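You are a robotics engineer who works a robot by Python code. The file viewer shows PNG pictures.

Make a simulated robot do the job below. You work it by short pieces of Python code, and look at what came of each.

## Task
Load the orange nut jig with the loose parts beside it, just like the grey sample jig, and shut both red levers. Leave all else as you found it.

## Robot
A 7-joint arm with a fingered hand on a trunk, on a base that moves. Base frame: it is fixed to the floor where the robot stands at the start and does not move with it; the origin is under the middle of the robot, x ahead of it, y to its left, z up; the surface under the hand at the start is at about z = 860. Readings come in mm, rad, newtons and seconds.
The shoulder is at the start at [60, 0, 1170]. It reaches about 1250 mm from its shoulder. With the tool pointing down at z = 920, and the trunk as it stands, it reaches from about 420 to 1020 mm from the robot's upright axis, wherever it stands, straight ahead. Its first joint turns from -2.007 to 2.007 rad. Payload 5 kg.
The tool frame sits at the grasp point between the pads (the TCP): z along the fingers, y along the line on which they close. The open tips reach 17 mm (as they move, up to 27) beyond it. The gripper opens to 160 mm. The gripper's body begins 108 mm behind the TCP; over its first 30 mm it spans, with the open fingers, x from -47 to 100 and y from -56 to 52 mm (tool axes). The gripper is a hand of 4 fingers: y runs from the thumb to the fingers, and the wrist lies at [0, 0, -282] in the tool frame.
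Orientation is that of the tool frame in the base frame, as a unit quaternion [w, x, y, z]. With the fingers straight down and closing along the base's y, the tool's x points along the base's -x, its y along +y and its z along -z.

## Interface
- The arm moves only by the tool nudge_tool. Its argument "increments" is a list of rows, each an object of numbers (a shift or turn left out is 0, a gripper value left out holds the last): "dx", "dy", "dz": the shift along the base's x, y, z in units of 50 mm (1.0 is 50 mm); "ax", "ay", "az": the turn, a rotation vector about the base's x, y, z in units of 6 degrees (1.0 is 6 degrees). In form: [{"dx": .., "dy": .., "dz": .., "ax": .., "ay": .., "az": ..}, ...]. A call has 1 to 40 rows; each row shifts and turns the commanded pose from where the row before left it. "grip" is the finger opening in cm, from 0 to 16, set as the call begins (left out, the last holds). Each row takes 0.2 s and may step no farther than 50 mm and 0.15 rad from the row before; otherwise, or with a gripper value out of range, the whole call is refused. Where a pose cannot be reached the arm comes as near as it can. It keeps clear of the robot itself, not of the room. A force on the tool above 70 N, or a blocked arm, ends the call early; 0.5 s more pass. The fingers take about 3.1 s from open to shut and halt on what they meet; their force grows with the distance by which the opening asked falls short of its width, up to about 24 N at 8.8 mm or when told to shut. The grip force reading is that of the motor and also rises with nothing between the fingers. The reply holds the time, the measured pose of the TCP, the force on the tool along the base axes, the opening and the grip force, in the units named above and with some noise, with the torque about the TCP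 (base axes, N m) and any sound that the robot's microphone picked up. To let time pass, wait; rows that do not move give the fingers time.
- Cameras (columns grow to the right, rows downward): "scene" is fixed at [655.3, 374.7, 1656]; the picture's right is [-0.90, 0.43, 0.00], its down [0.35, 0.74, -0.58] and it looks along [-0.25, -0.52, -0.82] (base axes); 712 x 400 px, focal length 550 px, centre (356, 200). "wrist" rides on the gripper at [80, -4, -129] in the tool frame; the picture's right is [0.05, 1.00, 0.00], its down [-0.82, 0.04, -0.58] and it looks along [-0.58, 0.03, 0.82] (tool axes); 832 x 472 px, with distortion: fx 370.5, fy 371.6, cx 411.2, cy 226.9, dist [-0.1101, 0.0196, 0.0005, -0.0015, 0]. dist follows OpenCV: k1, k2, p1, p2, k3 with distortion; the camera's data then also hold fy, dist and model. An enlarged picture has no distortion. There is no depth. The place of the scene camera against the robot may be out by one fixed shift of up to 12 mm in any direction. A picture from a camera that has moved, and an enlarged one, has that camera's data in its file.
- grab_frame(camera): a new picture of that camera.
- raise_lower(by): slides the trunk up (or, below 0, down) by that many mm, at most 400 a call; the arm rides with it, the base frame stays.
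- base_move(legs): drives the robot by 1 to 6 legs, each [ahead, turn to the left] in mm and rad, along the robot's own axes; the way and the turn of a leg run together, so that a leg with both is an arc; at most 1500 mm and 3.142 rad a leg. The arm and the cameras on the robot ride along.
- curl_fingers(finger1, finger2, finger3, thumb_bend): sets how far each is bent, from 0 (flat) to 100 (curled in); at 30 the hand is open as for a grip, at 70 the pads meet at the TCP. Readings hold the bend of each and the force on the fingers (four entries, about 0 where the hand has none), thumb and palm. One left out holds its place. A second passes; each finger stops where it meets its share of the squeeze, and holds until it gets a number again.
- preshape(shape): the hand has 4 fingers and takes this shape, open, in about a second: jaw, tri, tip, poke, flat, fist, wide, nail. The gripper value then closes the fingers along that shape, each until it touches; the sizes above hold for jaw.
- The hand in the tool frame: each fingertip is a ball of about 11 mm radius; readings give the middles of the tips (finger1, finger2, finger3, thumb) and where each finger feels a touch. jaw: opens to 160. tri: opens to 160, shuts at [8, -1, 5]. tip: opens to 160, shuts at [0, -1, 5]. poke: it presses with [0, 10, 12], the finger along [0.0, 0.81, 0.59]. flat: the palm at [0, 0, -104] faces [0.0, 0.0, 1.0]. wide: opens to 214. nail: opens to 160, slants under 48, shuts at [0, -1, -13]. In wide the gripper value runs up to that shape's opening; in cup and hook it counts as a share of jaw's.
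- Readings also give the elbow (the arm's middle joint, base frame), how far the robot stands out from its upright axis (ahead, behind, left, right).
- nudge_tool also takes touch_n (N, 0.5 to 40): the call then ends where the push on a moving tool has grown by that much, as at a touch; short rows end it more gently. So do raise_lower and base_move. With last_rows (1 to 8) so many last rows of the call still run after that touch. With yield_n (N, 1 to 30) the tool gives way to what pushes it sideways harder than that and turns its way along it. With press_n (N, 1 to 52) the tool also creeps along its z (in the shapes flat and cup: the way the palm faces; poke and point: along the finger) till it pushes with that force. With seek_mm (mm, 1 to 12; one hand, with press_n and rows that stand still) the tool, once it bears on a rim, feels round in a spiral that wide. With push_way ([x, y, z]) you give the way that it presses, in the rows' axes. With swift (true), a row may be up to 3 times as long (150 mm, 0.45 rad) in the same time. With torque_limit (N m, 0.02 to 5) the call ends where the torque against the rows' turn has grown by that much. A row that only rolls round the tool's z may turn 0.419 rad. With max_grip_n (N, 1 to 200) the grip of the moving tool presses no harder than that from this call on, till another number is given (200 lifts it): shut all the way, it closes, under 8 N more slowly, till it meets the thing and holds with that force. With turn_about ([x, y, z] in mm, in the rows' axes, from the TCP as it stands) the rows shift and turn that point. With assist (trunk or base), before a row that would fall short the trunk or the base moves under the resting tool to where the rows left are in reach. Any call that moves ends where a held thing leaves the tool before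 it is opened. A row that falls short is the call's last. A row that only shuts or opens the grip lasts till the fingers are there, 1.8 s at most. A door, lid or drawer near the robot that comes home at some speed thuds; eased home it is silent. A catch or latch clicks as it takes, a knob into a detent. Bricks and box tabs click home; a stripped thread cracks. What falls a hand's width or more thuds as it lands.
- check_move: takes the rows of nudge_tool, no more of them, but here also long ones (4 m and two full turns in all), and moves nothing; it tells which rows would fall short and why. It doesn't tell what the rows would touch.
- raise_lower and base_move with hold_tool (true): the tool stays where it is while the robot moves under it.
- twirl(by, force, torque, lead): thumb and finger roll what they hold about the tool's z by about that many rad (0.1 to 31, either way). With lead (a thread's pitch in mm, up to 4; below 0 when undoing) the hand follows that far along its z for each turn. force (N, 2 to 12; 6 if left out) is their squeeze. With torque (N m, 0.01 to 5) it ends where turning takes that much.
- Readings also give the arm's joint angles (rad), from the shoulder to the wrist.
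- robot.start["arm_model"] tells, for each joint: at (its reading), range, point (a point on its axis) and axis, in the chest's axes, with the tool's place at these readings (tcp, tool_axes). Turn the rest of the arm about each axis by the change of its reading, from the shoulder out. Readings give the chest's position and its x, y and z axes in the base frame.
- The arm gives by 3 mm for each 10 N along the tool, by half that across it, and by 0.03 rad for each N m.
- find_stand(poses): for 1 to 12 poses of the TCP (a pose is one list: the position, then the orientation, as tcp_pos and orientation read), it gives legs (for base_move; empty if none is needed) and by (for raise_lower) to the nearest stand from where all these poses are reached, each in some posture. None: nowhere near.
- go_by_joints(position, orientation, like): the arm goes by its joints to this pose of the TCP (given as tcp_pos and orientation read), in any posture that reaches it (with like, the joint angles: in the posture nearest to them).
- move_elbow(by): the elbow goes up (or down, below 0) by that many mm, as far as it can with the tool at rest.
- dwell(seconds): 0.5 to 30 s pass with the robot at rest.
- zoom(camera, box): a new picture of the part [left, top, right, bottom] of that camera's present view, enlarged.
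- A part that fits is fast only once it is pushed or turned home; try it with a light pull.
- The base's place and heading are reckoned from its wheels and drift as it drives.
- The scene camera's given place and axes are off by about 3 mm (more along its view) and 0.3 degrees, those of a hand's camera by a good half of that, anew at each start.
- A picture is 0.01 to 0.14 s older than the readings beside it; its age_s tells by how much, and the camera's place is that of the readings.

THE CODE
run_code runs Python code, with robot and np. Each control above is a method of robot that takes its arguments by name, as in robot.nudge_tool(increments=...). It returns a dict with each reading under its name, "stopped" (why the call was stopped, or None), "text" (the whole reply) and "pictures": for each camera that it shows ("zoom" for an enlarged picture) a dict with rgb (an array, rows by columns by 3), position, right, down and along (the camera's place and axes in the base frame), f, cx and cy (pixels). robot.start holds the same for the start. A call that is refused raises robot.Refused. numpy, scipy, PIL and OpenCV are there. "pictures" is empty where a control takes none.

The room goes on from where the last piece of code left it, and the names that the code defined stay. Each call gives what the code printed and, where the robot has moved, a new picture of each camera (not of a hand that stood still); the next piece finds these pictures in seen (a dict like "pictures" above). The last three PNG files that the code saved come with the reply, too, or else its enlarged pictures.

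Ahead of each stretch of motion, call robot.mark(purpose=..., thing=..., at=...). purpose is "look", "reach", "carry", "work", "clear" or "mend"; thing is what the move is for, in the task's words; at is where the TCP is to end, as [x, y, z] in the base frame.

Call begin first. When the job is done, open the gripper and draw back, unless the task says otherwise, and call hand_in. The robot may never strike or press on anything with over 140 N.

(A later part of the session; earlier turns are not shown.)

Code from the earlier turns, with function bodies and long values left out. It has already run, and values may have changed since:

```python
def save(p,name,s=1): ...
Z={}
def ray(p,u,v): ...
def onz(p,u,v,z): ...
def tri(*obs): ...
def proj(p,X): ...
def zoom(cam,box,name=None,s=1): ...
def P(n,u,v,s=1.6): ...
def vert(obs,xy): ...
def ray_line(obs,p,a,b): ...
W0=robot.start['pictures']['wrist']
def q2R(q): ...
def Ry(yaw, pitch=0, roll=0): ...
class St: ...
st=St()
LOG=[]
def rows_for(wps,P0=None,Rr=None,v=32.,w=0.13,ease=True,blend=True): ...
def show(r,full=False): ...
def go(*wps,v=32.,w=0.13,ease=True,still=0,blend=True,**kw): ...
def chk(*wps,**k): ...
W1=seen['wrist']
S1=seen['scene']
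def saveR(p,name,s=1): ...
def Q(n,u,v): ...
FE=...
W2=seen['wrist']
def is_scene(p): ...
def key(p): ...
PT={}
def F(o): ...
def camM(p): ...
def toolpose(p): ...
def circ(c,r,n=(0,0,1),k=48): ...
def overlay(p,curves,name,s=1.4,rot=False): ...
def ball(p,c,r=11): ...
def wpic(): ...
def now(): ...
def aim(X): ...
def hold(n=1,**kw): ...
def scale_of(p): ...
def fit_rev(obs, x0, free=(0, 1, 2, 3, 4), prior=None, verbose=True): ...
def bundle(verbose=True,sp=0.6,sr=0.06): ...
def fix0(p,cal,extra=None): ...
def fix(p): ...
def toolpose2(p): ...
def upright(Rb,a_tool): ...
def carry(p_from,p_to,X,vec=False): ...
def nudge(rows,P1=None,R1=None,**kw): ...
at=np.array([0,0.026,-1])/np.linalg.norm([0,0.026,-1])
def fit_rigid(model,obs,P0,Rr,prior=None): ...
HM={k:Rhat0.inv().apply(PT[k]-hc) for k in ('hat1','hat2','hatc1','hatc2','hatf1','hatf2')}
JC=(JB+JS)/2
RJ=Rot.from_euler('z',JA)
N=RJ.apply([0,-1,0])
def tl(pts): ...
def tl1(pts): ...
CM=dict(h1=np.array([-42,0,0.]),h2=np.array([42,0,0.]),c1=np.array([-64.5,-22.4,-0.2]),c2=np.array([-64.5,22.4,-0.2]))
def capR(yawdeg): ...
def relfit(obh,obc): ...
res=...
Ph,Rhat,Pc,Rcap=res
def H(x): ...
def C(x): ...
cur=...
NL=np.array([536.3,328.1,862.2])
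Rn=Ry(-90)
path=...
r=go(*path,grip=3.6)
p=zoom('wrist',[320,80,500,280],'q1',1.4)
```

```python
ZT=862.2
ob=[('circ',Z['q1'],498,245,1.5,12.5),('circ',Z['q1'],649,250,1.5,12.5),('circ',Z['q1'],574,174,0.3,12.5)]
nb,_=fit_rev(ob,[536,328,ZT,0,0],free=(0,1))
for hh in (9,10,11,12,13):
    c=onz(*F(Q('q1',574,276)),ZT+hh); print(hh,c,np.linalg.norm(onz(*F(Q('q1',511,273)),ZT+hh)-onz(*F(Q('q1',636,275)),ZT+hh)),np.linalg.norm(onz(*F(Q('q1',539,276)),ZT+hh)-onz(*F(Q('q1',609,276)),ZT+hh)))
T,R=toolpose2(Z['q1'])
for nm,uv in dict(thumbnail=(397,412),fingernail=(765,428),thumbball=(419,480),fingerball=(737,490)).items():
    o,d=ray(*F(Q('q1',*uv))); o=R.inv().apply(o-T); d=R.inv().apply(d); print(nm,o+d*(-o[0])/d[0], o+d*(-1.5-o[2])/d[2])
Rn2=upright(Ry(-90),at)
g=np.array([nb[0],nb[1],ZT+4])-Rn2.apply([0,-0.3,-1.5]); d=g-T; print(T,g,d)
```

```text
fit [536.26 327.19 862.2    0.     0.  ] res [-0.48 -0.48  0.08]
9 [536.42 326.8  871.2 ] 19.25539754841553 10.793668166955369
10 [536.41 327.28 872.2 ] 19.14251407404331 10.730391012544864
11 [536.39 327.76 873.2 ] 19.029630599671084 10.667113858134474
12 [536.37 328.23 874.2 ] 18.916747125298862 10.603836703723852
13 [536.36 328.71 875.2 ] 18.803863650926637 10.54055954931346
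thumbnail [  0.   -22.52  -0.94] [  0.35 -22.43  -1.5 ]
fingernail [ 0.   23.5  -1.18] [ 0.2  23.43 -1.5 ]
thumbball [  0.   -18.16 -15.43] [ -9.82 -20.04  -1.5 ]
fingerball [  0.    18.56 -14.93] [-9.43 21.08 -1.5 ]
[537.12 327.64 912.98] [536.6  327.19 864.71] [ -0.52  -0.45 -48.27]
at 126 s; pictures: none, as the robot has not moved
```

```python
d[1]+=0.5
P1=st.P+d
r=go((P1+[0,0,22],Rn2),(P1+[0,0,1],Rn2),v=14)
r=go((P1+[0,0,-6],None),v=1.5,ease=False,touch_n=2.5)
print(r['fingertips'],r.get('touch'))
p=zoom('wrist',[330,150,490,280],'q2',1.4)
T,R=toolpose(p); print(T)
```

```text
t 127.1 stop None tcp [535.9, 328.3, 865.8] cmd [535.78 327.15 867.73] rerr [-0.08  0.11  0.24] F [0.1, -0.5, -0.2] T [0.0, 0.03, -0.03] w 36.0 gf 0.1 ff [0.0, 0.1, 0.0, 0.0, 0.0, 0.0]
t 128.5 stop None tcp [536.1, 328.2, 861.2] cmd [535.78 327.15 860.73] rerr [-0.08  0.11  0.24] F [-0.4, 0.3, 0.0] T [0.02, 0.03, 0.0] w 36.5 gf 0.1 ff [0.1, 0.0, 0.1, 0.1, 0.5, 0.0]
[[29.5, 118.3, -10.2], [0.8, 28.9, -12.5], [-30.5, 124.5, -15.0], [0.6, -31.0, -14.6]] [None, None, None, [0.0, -31.2, -1.3]]
[535.9  329.32 859.55]
at 128 s; pictures: scene, wrist, zq2.png
```

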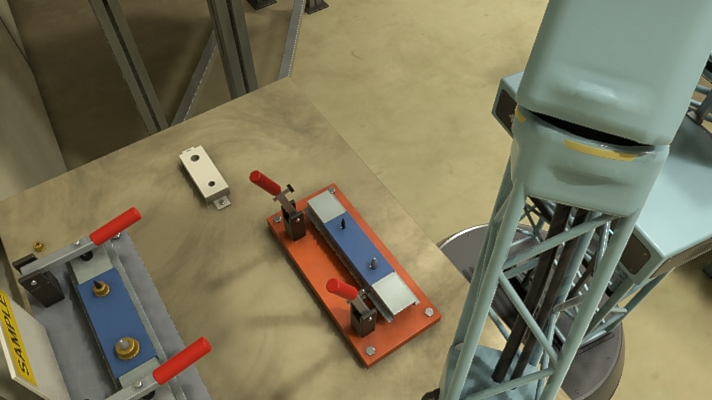

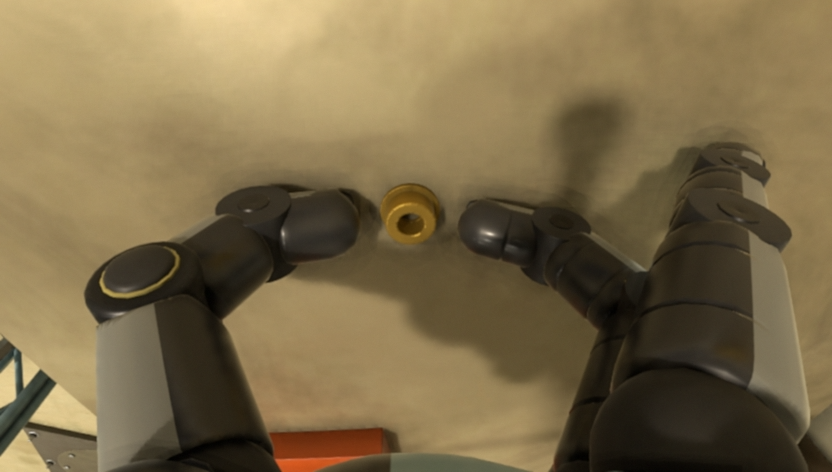

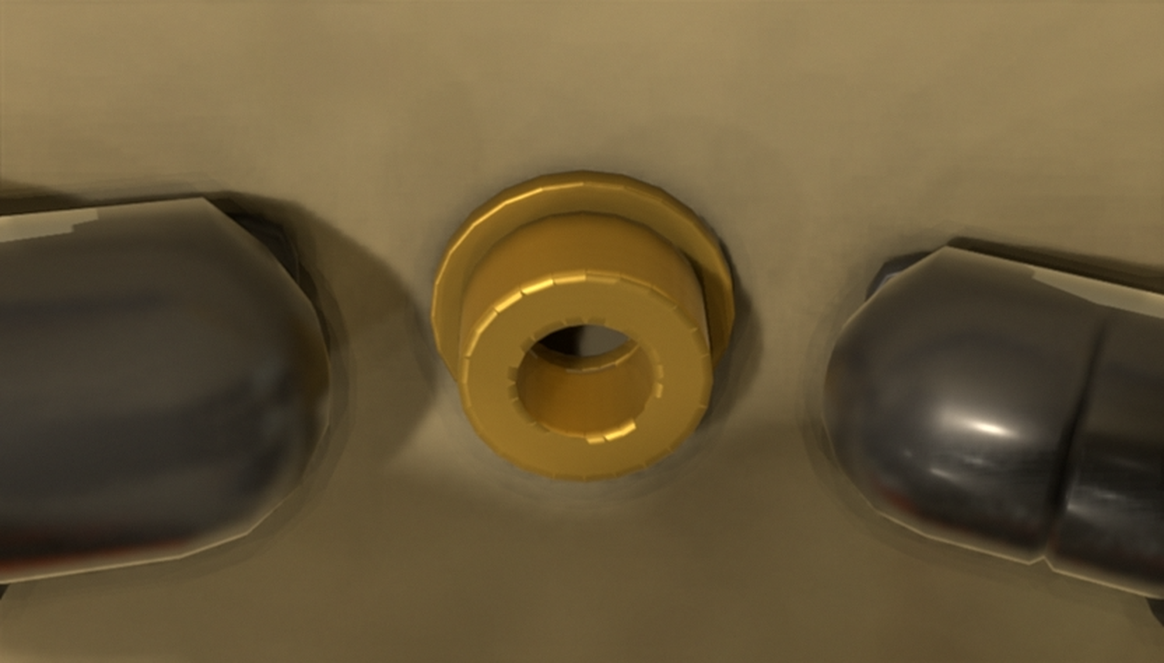

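```python
P0=st.P.copy()
r=nudge([dict(dx=0.)]*8,st.P,st.R,grip=0,max_grip_n=5,press_n=3); print(r['text'])
p=zoom('wrist',[330,150,490,280],'q3',1.4)
```

```text
t 132.0 stop None tcp [537.1, 329.0, 862.1] cmd [537.1 329.  862.1] rerr [-0.08 -1.02  0.16] F [2.9, 0.4, 6.0] T [-0.05, -0.55, 0.02] w 13.0 gf 5.1 ff [2.2, 4.5, 2.9, 0.0, 4.5, 0.1]
t: 132.0
tcp_pos: [537.1, 329.0, 862.1]
orientation: [0.016, 0.706, 0.708, 0.015]
ft_force: [2.9, 0.4, 6.0]
mean force: [2.77, -0.04, 5.02]
wrist_torque: [-0.05, -0.55, 0.02]
width: 13.0
grasp_force: 5.1
shape: nail
bend: [18.0, 72.0, 18.0, 56.0]
finger forces: [2.2, 4.5, 2.9, 0.0, 4.5, 0.1]
fingertips: [[29.9, 106.4, -1.6], [-1.4, 16.1, -11.2], [-30.4, 105.5, -1.1], [0.5, -22.0, -13.5]]
touch: [[30.9, 106.1, 6.9], [2.9, 7.8, -4.9], [-30.5, 104.9, 7.0], [-2.0, -11.9, -5.8]]
joint angles: [-0.494, 0.651, 0.148, 2.058, -0.29, 0.417, 0.873]
elbow: [353.9, 162.2, 1541.5]
joints allow a turn about the tool's z of: [3.316, -4.538]
trunk travel left (down, up): [-526.0, 464.0]
robot x, y, heading: [-2.0, 0.2, 0.006]
stands out: [656.0, 310.0, 436.0, 350.0]
chest position: [0.4, -0.6, 1170.7]
chest axes: [[1.0, 0.0, 0.0], [0.0, 1.0, -0.0001], [0.0, 0.0001, 1.0]]
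at 132 s; pictures: scene, wrist, zq3.png
```

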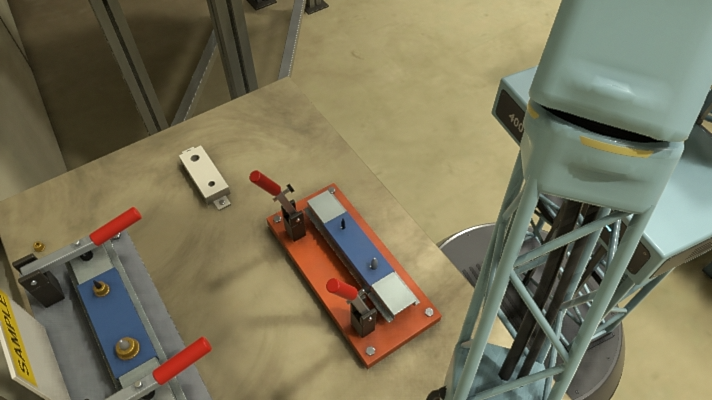

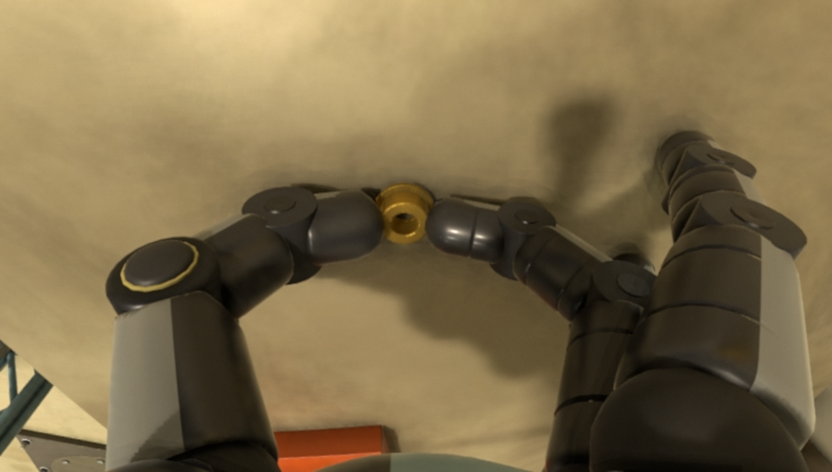

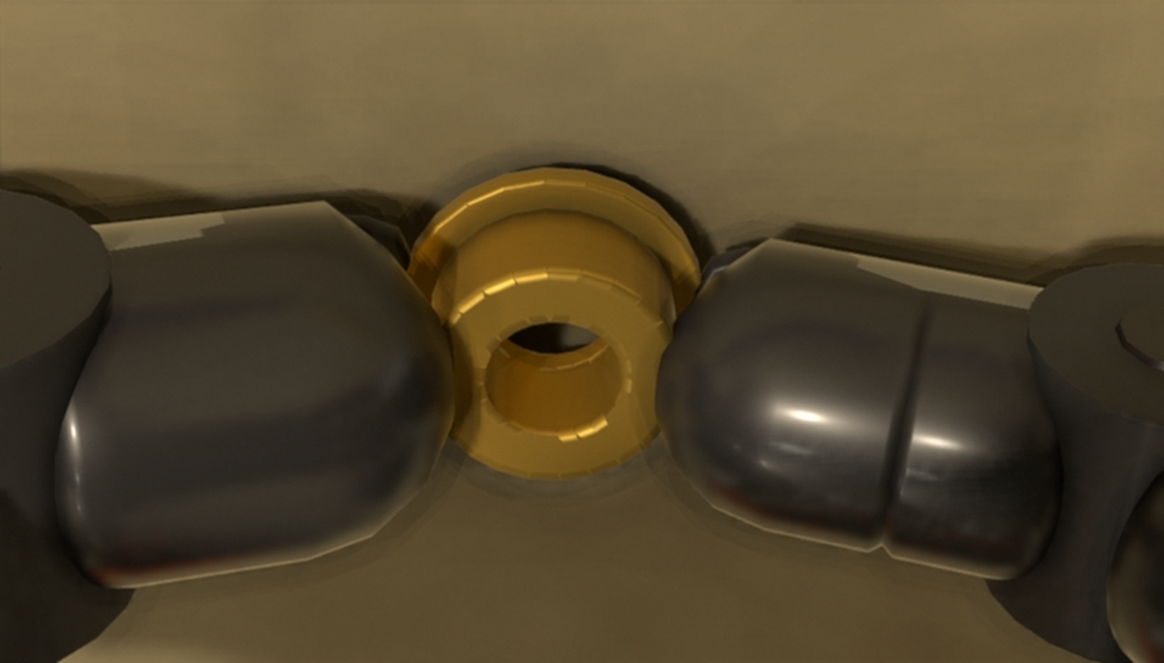

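```python
st.P=np.array([P0[0],P0[1],861.5])
robot.mark(purpose='carry',thing='large brass nut',at=[458,25,920])
r=go((st.P+[0,0,40],None),v=8,ease=False); print(r['fingertips'],r['touch'])
print(now()[0],st.err)
p=zoom('wrist',[330,150,490,280],'q4',1.4)
```

```text
t 133.5 stop None tcp [536.0, 327.7, 899.9] cmd [535.78 327.15 901.5 ] rerr [-0.25  0.11  0.16] F [-1.4, -0.5, -0.6] T [-0.03, -0.02, 0.03] w 13.0 gf 4.7 ff [0.0, 4.4, 0.1, 0.0, 4.5, 0.1]
[[29.8, 100.9, 0.8], [-1.4, 16.1, -11.2], [-29.6, 99.6, 1.9], [0.5, -22.0, -13.5]] [None, [2.1, 7.6, -4.8], None, [-2.5, -11.7, -6.0]]
[536.42 328.13 899.  ] [ 0.64  0.99 -2.5 ]
at 133 s; pictures: scene, wrist, zq4.png
```

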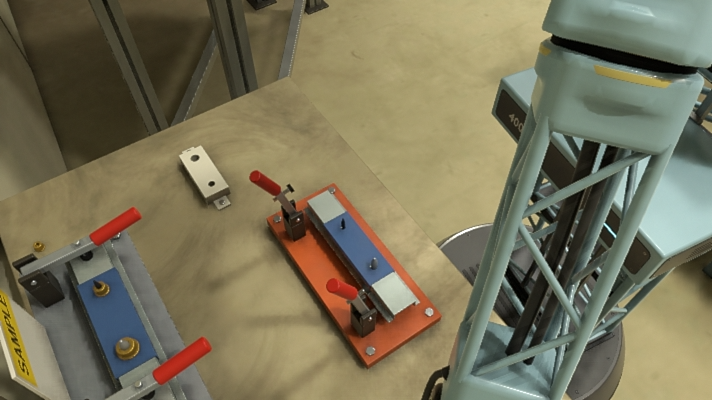

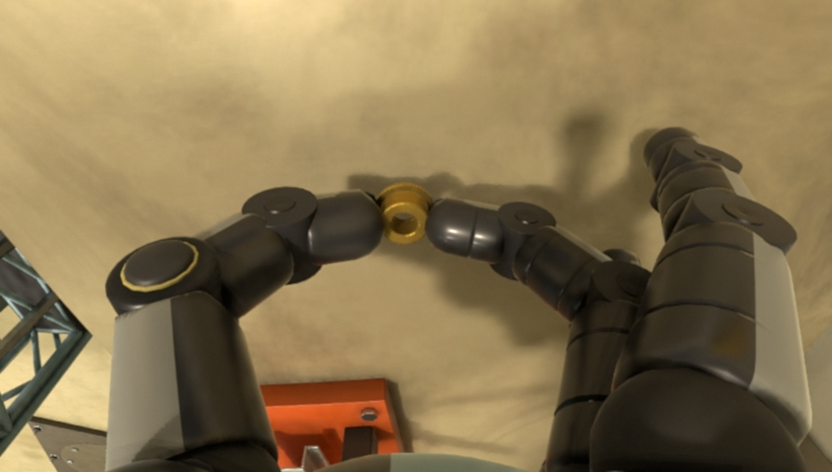

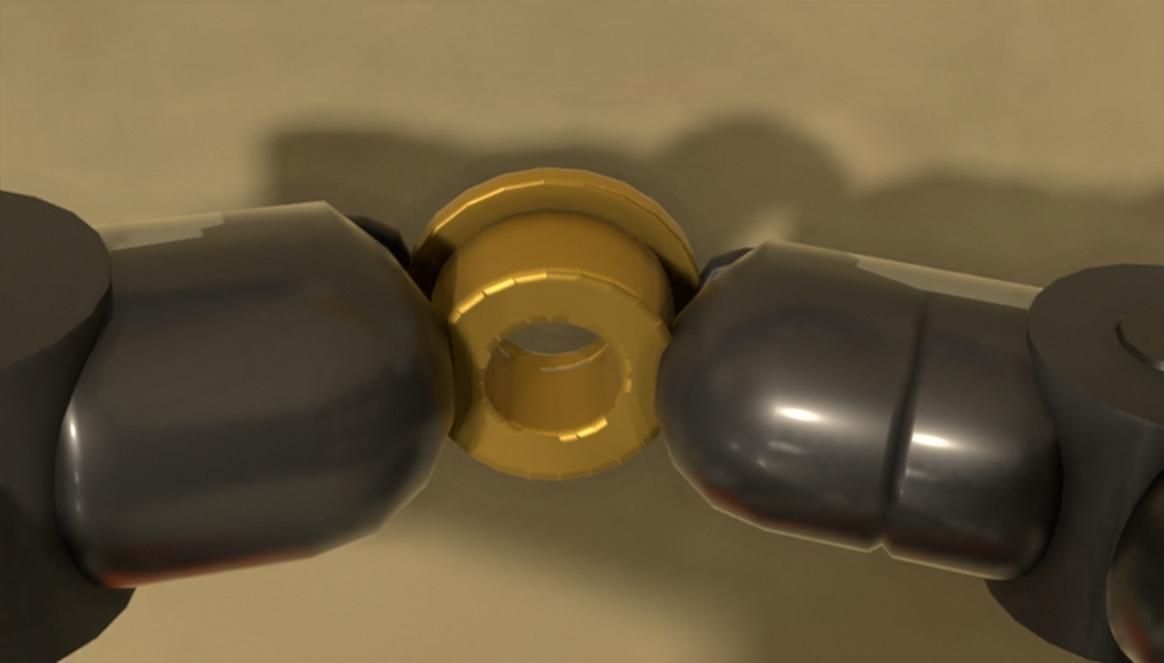

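```python
T,R=toolpose(Z['q4'])
obn=lambda p:[('circ',p,414,262,1.5,12),('circ',p,698,272,1.5,12),('circ',p,555,168,0.3,12),('circ',p,555,481,11.3,9.5),('circ',p,555,268,10.8,9.5),('pt',p,555,379,11.5,0)]
b,a=fit_rev(obn(Z['q4']),[*(T+[0,0,1.5]),0,0],prior=lambda x,a:[(R.inv().apply(x[:3]-T)[2]+1.0)*0.5,x[3]*0.05,x[4]*0.1])
nP=R.inv().apply(b-T); nA=R.inv().apply(a); print(nP,nA*100)
Rt=upright(Ry(-91.5),np.array([0,0.035,-1])/np.linalg.norm([0,0.035,-1]))
tS=np.array([458.3,24.8,944.3]); tg=tS+[0,0,22]-Rt.apply(nP); print(tg)
path=[([528,315,990],None),([505,250,1085],None),([484,160,1112],Rt),([464,60,1110],Rt),([tg[0],tg[1]+1,1050],Rt),(tg+[0,-0.8,1.5],Rt)]
r=go(*path,v=28); print(r['fingertips'],r['touch'])
print(now()[0],st.err)
p=zoom('wrist',[330,100,490,280],'q5',1.4)
p=zoom('scene',[330,215,420,290],'q5s',1.6)
```

```text
fit [534.74 326.53 900.05  -0.14   1.17] res [-0.08 -0.08  0.17  0.17 -0.04  0.01 -0.09  0.07 -0.04 -0.01  0.12]
[-1.6  -1.67 -1.08] [  1.82   2.05 -99.96]
[460.05  26.35 965.28]
t 138.2 stop None tcp [459.9, 28.7, 966.7] cmd [460.05  25.55 966.78] rerr [-0.05  0.3  -0.12] F [-0.6, -0.1, 0.6] T [-0.01, 0.05, -0.01] w 12.9 gf 5.3 ff [0.0, 4.3, 0.0, 0.0, 4.3, 0.0]
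[[29.8, 100.9, 0.8], [-0.3, 15.8, -11.4], [-29.6, 99.6, 1.9], [0.5, -22.0, -13.5]] [None, [2.1, 8.0, -4.7], None, [-2.6, -11.6, -6.2]]
[459.96  28.62 965.9 ] [-0.08  3.07 -0.88]
at 138 s; pictures: scene, wrist, zq5.png, zq5s.png
```

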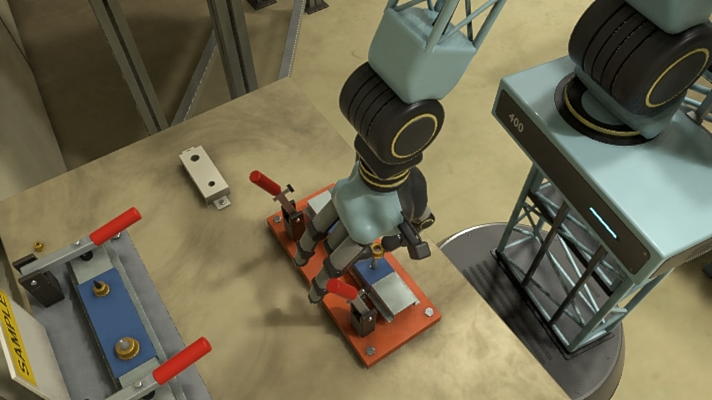

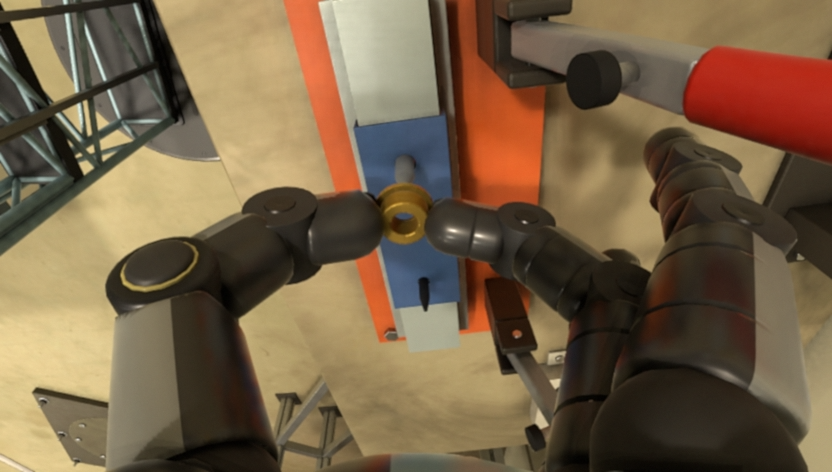

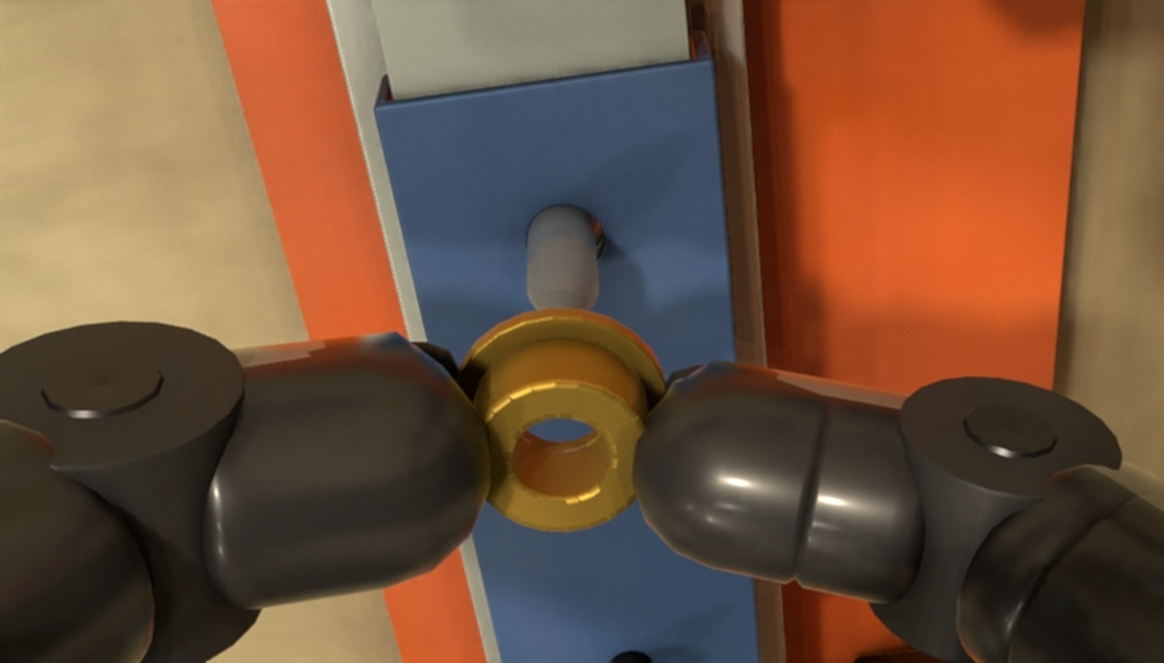

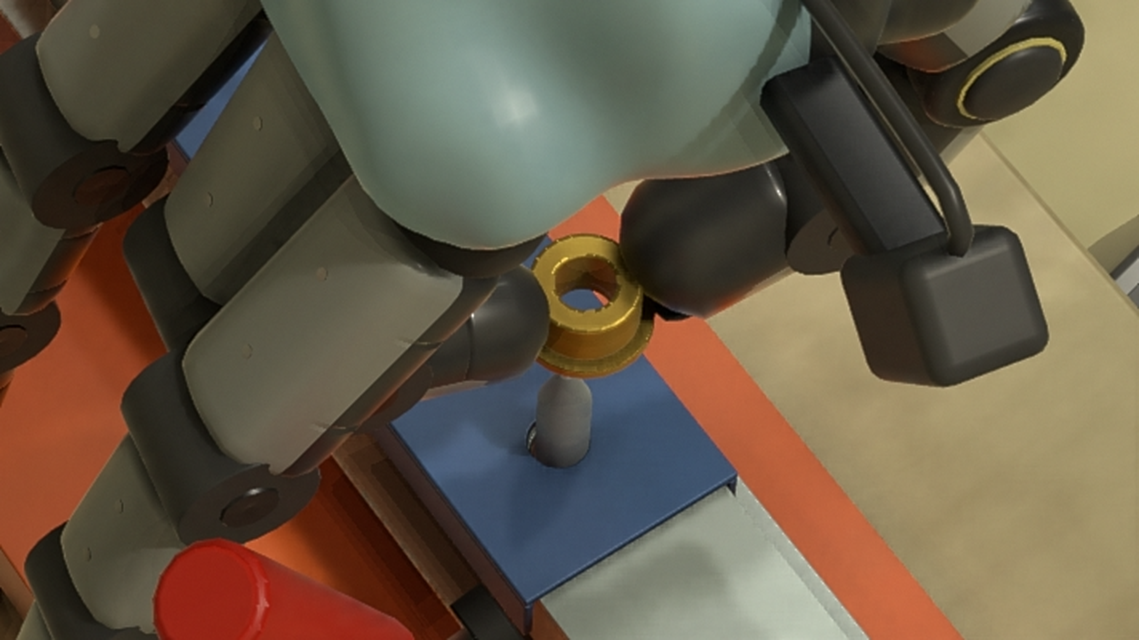

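```python
p=zoom('wrist',[370,265,540,360],'q5b',1.4)
FE['cpa']=[Q('q5',375,108),P('q5s',736,476)]; FE['cpb']=[Q('q5',712,60),P('q5s',526,597)]
FE['nt1']=[Q('q5',563,456.5),P('q5s',586,283)]
bundle(['cpa','cpb','nt1'])
```

```text
wrist [ 0.89 -0.1   0.12 -0.08 -0.13  0.12] [0.42 0.84 0.99 0.05 0.06 0.05] scene [-0.28  0.95  6.3   0.09  0.1  -0.2 ] [1.2  1.59 1.3  0.09 0.08 0.06]
cpa [433.23  42.7  917.52] [0.95 1.53 3.7 ] [0.9, 1.5]
cpb [477.91  51.   922.08] [0.55 0.84 2.08] [0.8, 1.3]
nt1 [457.89  28.92 980.16] [0.6  1.13 1.98] [0.0, 0.1]
at 138 s; pictures: zq5b.png
```

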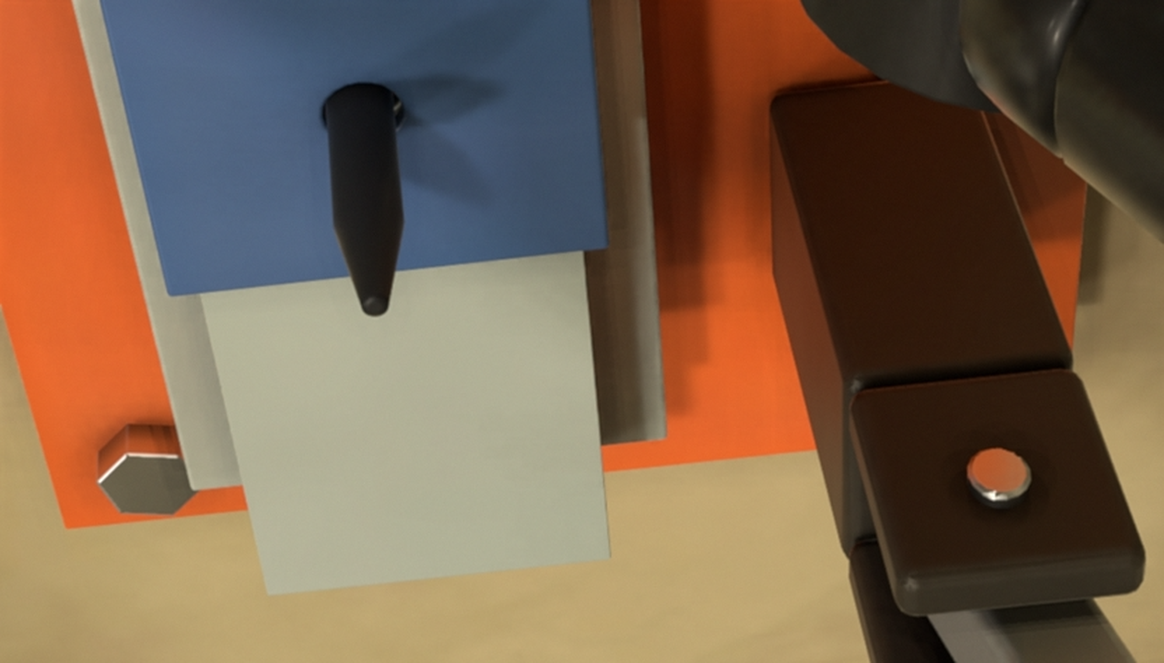

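```python
FE['jc'].append(Q('q5b',66,528)); FE['piv1'].append(Q('q5b',999,478)); FE['jb2']=[Q('q5b',374,305)]; FE.pop('jb2')
FE['hc_a2']=[Q('q5b',269,594)]; FE.pop('hc_a2')
FE.pop('cpa');FE.pop('cpb')
bundle(['nt1','jc','piv1'])
print('black tip here',onz(*F(Q('q5b',374,305)),944.3))
pin,_=fit_rev([('cyl',Z['q5'],527,280,0,4.85),('cyl',Z['q5'],598,280,0,4.85),('circ',Z['q5'],562,205,0,4.85)],[458.3,24.8,919.5,0,0],free=(0,1))
pins,_=fit_rev([('cyl',Z['q5s'],537,420,0,4.85),('cyl',Z['q5s'],591,420,0,4.85),('circ',Z['q5s'],562,467,0,4.85)],[458.3,24.8,919.5,0,0],free=(0,1))
print('tip',onz(*F(P('p8t',419,114)),944.3))
b5=carry(Z['q4'],Z['q5'],b); a5=carry(Z['q4'],Z['q5'],a,True); print('nut bottom',b5,'top',b5+11.5*a5,a5*100)
ns=onz(*F(P('q5s',586,283)),(b5+11.5*a5)[2]); print('scene nut top',ns)
```

```text
wrist [ 0.9  -0.01  0.06 -0.08 -0.14  0.11] [0.43 0.84 0.99 0.05 0.06 0.05] scene [-0.33  1.01  6.33  0.1   0.1  -0.2 ] [1.19 1.55 1.31 0.09 0.08 0.06]
jc [ 438.42 -171.82  882.41] [0.48 1.05 1.47] [0.6, 0.2, 0.5, 0.1, 0.7, 0.3, 0.4, 0.4]
piv1 [534.24 -87.78 940.92] [0.41 0.65 1.33] [0.4, 0.6, 0.4, 0.7, 0.7]
nt1 [457.59  28.27 978.87] [0.51 1.02 1.87] [0.2, 0.4]
black tip here [471.47 -58.74 944.3 ]
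fit [458.25  24.88 919.5    0.     0.  ] res [-0.1  -0.1   0.01]
fit [458.34  25.1  919.5    0.     0.  ] res [-0.15 -0.15  0.  ]
tip [457.83  24.66 944.3 ]
nut bottom [457.69  27.2  966.56] top [457.6   27.43 978.06] [-0.82  1.99 99.98]
scene nut top [457.29  27.76 978.06]
at 138 s; pictures: none, as the robot has not moved
```

```python
r=go((st.P+[0.4,-2.0,-12],None),(st.P+[0.4,-2.0,-21],None),v=9)
print(now()[0],st.err)
p=zoom('wrist',[330,100,490,280],'q6',1.4)
p=zoom('scene',[330,215,420,290],'q6s',1.6)
```

```text
t 139.5 stop None tcp [460.0, 25.9, 945.1] cmd [460.45  23.55 945.78] rerr [-0.05  0.47 -0.12] F [0.3, -0.4, 0.3] T [-0.02, -0.01, 0.0] w 12.9 gf 4.7 ff [0.1, 4.3, 0.0, 0.0, 4.4, 0.0]
[459.89  27.72 943.43] [-0.56  4.17 -2.35]
at 140 s; pictures: scene, wrist, zq6.png, zq6s.png
```

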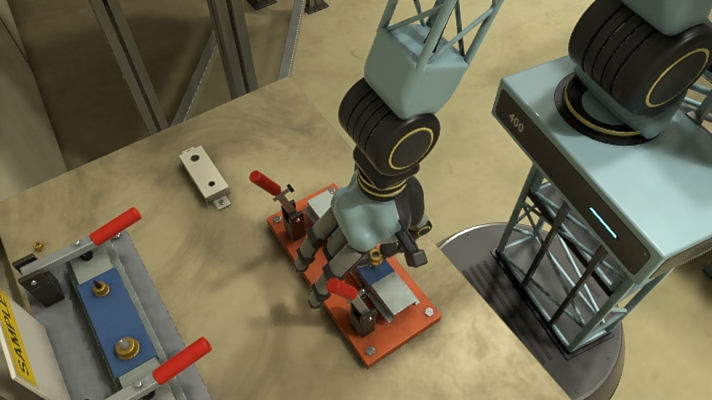

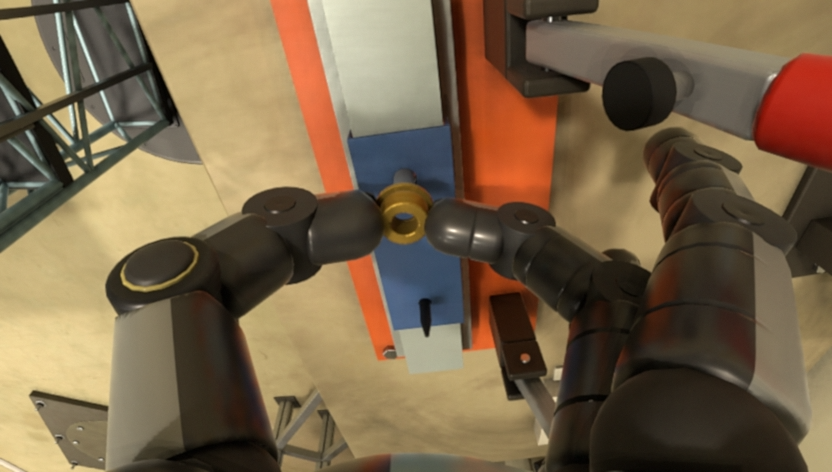

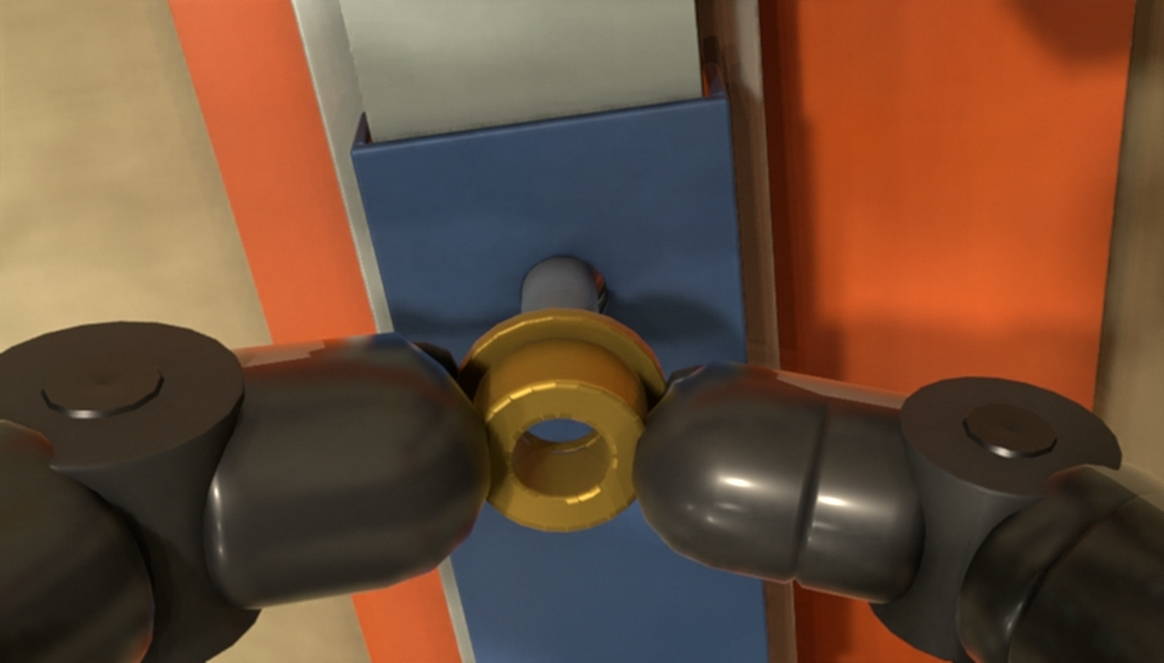

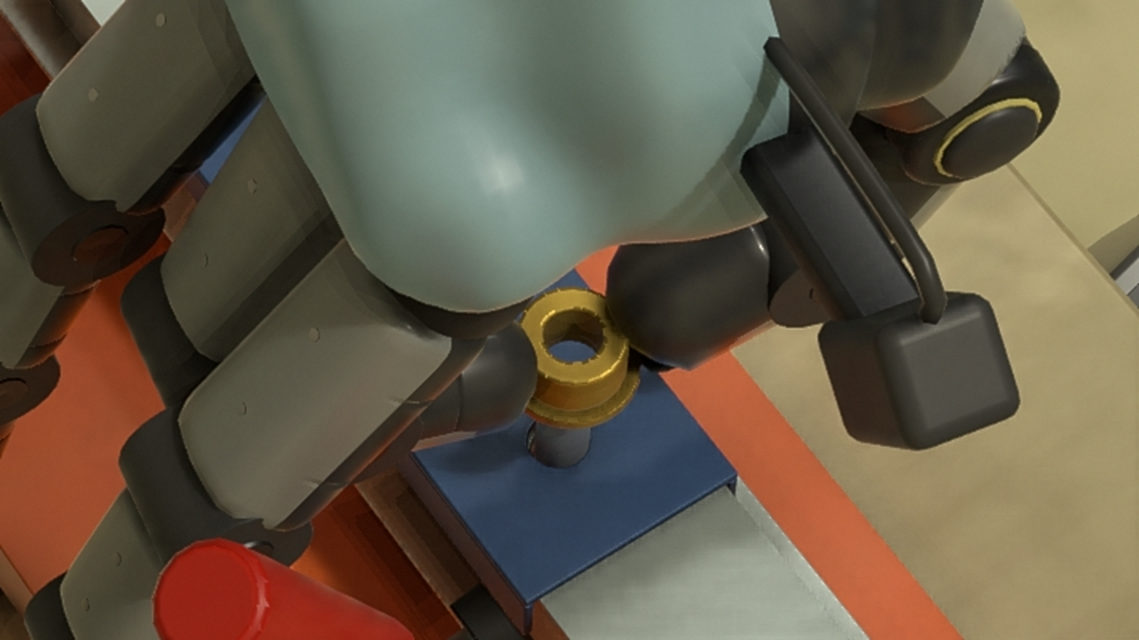

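```python
pin6,_=fit_rev([('cyl',Z['q6'],521,300,0,4.75),('cyl',Z['q6'],600,295,0,4.75),('circ',Z['q6'],561,256,0,4.75)],[458.3,24.8,919.0,0,0],free=(0,1))
b6=carry(Z['q4'],Z['q6'],b); print('wrist: nut',b6,'d',pin6-b6)
ns=onz(*F(P('q6s',573,336)),957.0); print('scene nut top',ns,np.array([458.0,24.9,0])-(ns-11.5*a5))
dd=((pin6-b6)+(np.array([458.0,24.9,0])-(ns-11.5*a5)))/2; dd[2]=0; print(dd)
if np.linalg.norm(dd)<1.6:
    robot.mark(purpose='work',thing='large brass nut',at=[460,26,918])
    r=go((st.P+dd*0.8+[0,0,-3],None),(st.P+dd*0.8+[0,0,-28],None),v=2.5,ease=False,blend=False,touch_n=2.5)
    print(r['fingertips'],r['touch'])
    p=zoom('wrist',[330,120,490,300],'q7',1.4)
    p=zoom('scene',[330,225,420,290],'q7s',1.6)
```

```text
fit [458.27  26.9  919.     0.     0.  ] res [ 0.24  0.24 -0.03]
wrist: nut [458.15  26.17 944.46] d [  0.12   0.73 -25.46]
scene nut top [457.75  25.34 957.  ] [   0.16   -0.21 -945.5 ]
[0.14 0.26 0.  ]
t 142.2 stop None tcp [460.3, 25.1, 917.7] cmd [460.56  23.76 917.78] rerr [-0.05  0.3  -0.12] F [0.6, -0.3, 1.2] T [0.02, 0.07, 0.01] w 13.4 gf 4.8 ff [0.1, 5.0, 0.0, 0.1, 5.4, 0.1]
[[30.2, 101.4, 2.4], [-0.3, 15.8, -11.4], [-29.6, 99.6, 1.9], [0.5, -22.0, -13.5]] [None, [0.0, 7.9, -4.8], None, [0.3, -14.5, -7.0]]
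at 142 s; pictures: scene, wrist, zq7.png, zq7s.png
```

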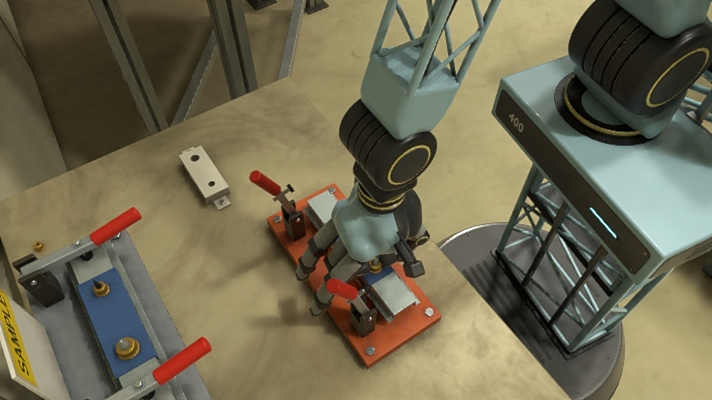

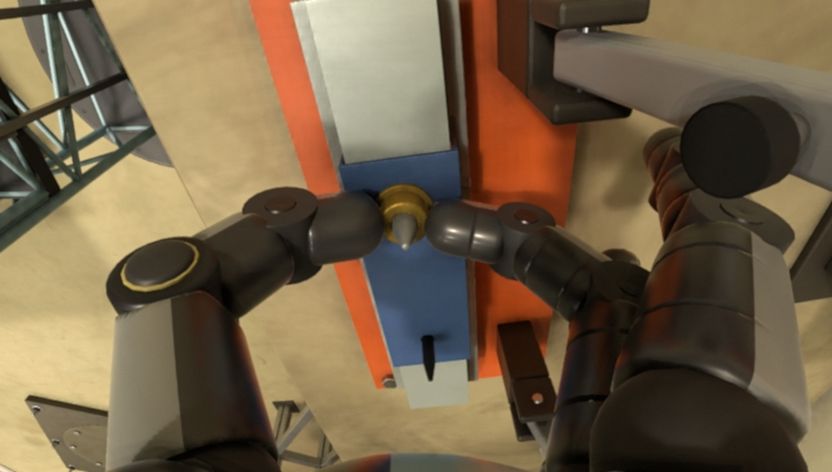

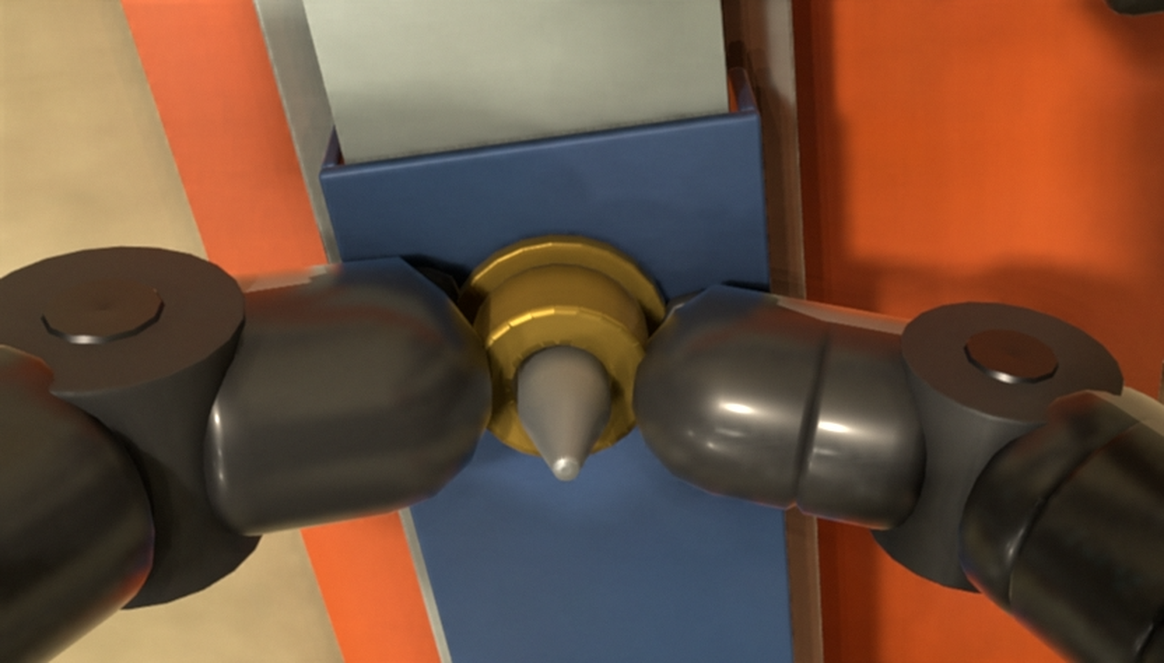

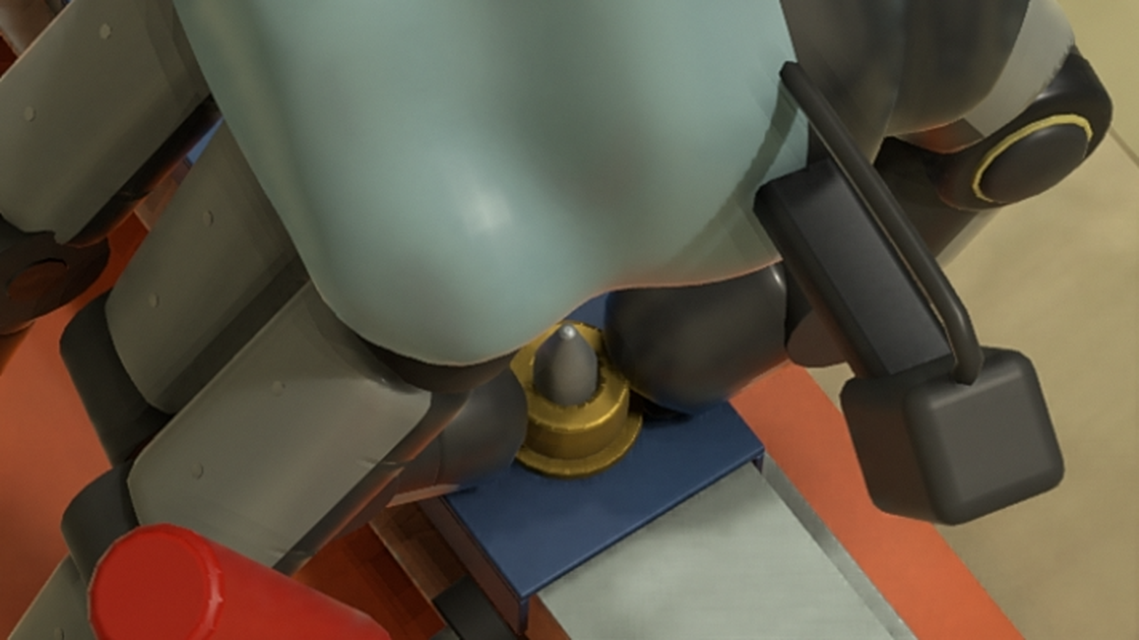

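```python
print('wall foot (scene)',[onz(*F((S1,u,v)),0) for u,v in ((8,2),(40,100),(65,168))])
print('wall foot (wrist)',[onz(*F((W2,u,v)),0) for u,v in ((467,304),(445,420))])
print('table far edge',[onz(*F((W0,u,v)),862) for u,v in ((225,213),(325,205))],[onz(*F((W1,u,v)),862) for u,v in ((225,226),(375,219))])
print('table corner',onz(*F((S1,0,200)),862))
ns,_=fit_rev([('circ',Z['p1n'],397,400,1.0,8.5),('circ',Z['p1n'],580,204,1.0,8.5),('circ',Z['p1n'],490,503,1.5,8.5),('circ',Z['p1n'],450,270,0.3,8.5)],[928,-268,862.2,0,0],free=(0,1))
c=PT['nut']; print(c,[np.linalg.norm(onz(*F(Q('p1n',u,v)),c[2])-c) for u,v in ((744,345),(585,506),(508,420),(650,260),(692,365),(559,405),(600,454),(650,316))])
```

```text
wall foot (scene) [array([ 1195.55, -2505.55,     0.  ]), array([ 1137.43, -1724.38,     0.  ]), array([ 1096.42, -1299.  ,     0.  ])]
wall foot (wrist) [array([ 1090.22, -1313.02,     0.  ]), array([ 1255.83, -2334.87,     0.  ])]
table far edge [array([ 984.41, -323.32,  862.  ]), array([ 962.36, -159.72,  862.  ])] [array([ 994.89, -396.11,  862.  ]), array([ 960.39, -143.73,  862.  ])]
table corner [ 979.39 -399.9   862.  ]
fit [ 927.73 -268.37  862.2     0.      0.  ] res [ 0.12 -0.17 -0.26 -0.09]
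[ 927.76 -267.83  873.74] [np.float64(6.449712993750642), np.float64(6.612952451920282), np.float64(6.486520476543874), np.float64(6.435612890380378), np.float64(3.6450550488936395), np.float64(3.6559122796168477), np.float64(3.758877485434638), np.float64(3.5311558304262953)]
at 142 s; pictures: none, as the robot has not moved
```

```python
p=zoom('scene',[0,0,200,220],'wall',1.6)
save(W1['rgb'][200:472,200:700],'a.png',2.4)
save(W2['rgb'][230:472,380:832],'b.png',2.5)
for nm,o0,o1 in (('left',(435,400),(474,400)),('right',(506,400),(534,440))):
    a0,d0=ray(*F((W0,*o0))); a1,d1=ray(*F((W1,*o1)))
    t=np.linalg.solve(np.array([d0[:2],-d1[:2]]).T,a1[:2]-a0[:2]); print(nm,a0+t[0]*d0,a1+t[1]*d1)
```

```text
left [ 991.98   -1.73 1155.9 ] [ 991.98   -1.73 1119.57]
right [ 938.82   51.15 1185.11] [ 938.82   51.15 1172.43]
at 142 s; pictures: zwall.png, a.png, b.png
```

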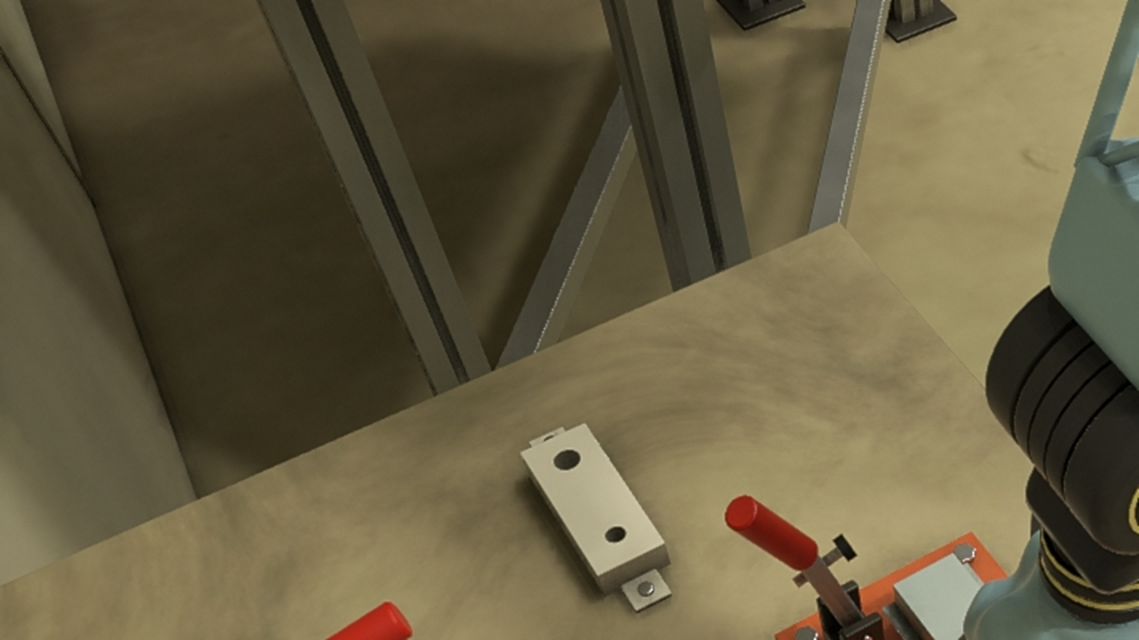

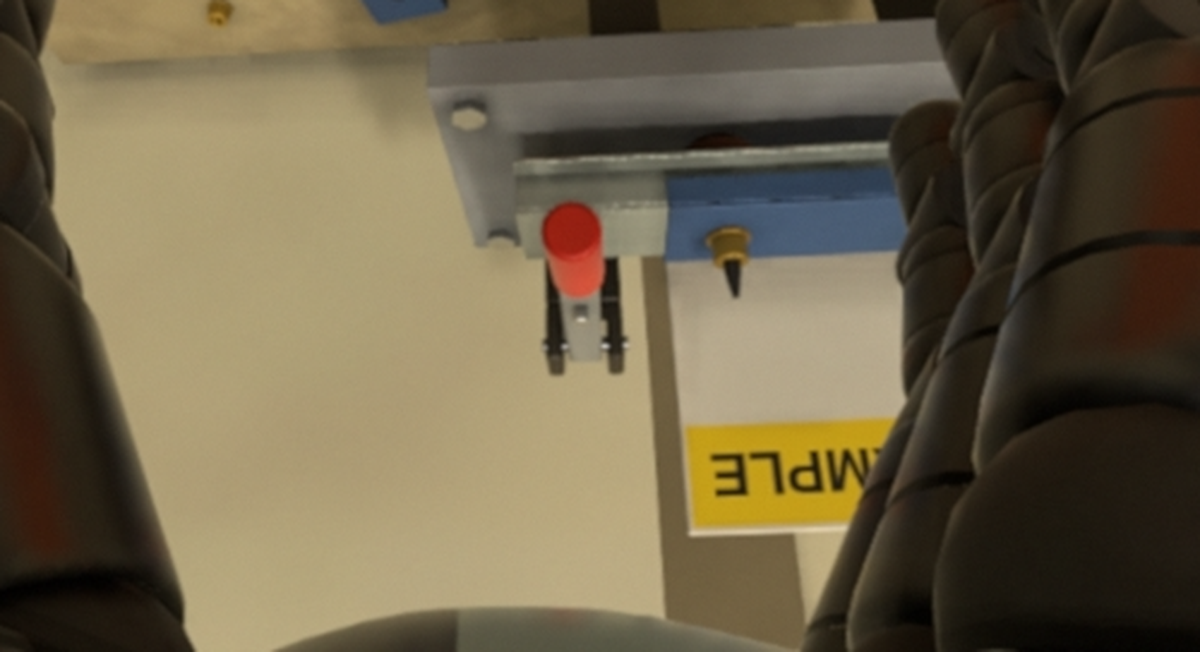

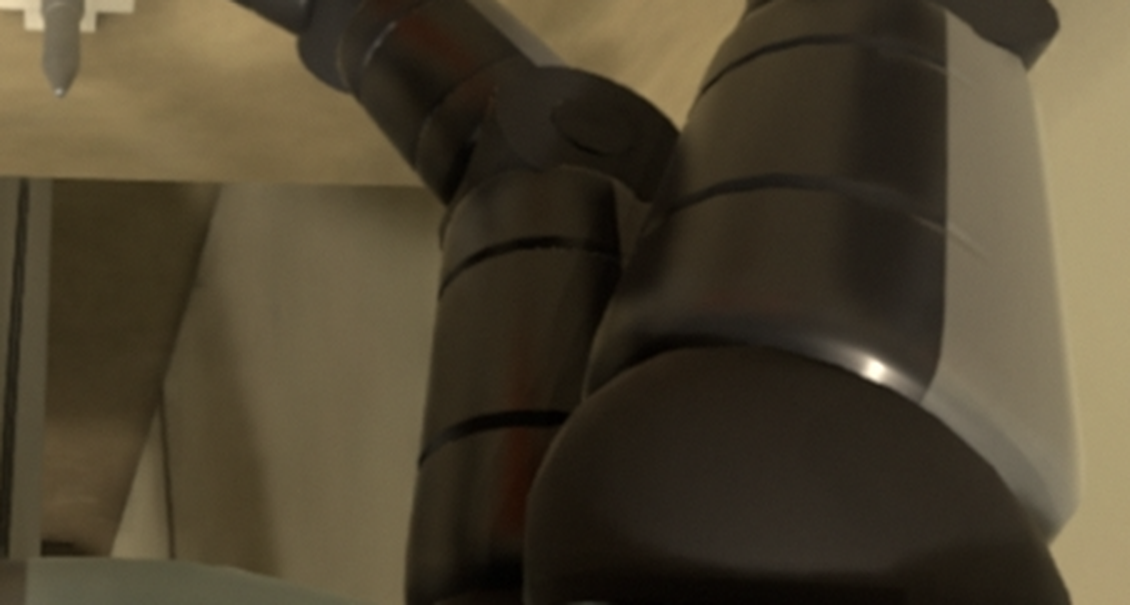

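```python
pts=[onz(*F(P('wall',u,v)),0) for u,v in ((196,497),(94,207),(35,0))]; print(pts)
pw=[onz(*F((W2,380+u/2.5,230+v/2.5)),0) for u,v in ((220,185),(163,385),(112,555))]; print(pw)
A=np.array(pts+pw); k=np.polyfit(A[:,1],A[:,0],1); print(k,np.polyval(k,[-400,-268,0]))
print(tri(F(P('wall',94,207)),F((W2,380+163/2.5,230+385/2.5))))
for nm,o0,o1 in (('left',(435,400),(200+657/2.4,200+450/2.4)),('right',(506,400),(200+797/2.4,200+560/2.4))):
    a0,d0=ray(*F((W0,*o0))); a1,d1=ray(*F((W1,*o1)))
    t=np.linalg.solve(np.array([d0[:2],-d1[:2]]).T,a1[:2]-a0[:2]); print(nm,a0+t[0]*d0,a1+t[1]*d1)
print([onz(*F((W1,200+u/2.4,200+v/2.4)),862) for u,v in ((63,63),(425,48))])
save(Z['k1n'],'a.png',1); 
print('edge near nut',[onz(*F(Q('k1n',u,v)),862.2) for u,v in ((1160,272),(845,660))])
```

```text
[array([ 1090.61, -1281.36,     0.  ]), array([ 1146.2 , -1927.22,     0.  ]), array([ 1176.39, -2515.46,     0.  ])]
[array([ 1094.53, -1312.22,     0.  ]), array([ 1154.58, -1941.63,     0.  ]), array([ 1235.6, -2811.7,     0. ])]
[ -0.09 981.56] [1015.78 1004.49  981.56]
(array([ 1130.17, -1857.5 ,    51.68]), [1.63, 1.63])
left [ 983.51   -2.71 1160.64] [ 983.51   -2.71 1106.04]
right [ 993.05   68.71 1154.66] [ 993.05   68.71 1159.26]
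[array([ 995.46, -394.15,  862.  ]), array([ 962.76, -140.53,  862.  ])]
edge near nut [array([ 974.92, -253.98,  862.2 ]), array([ 982.31, -299.11,  862.2 ])]
at 142 s; pictures: a.png
```

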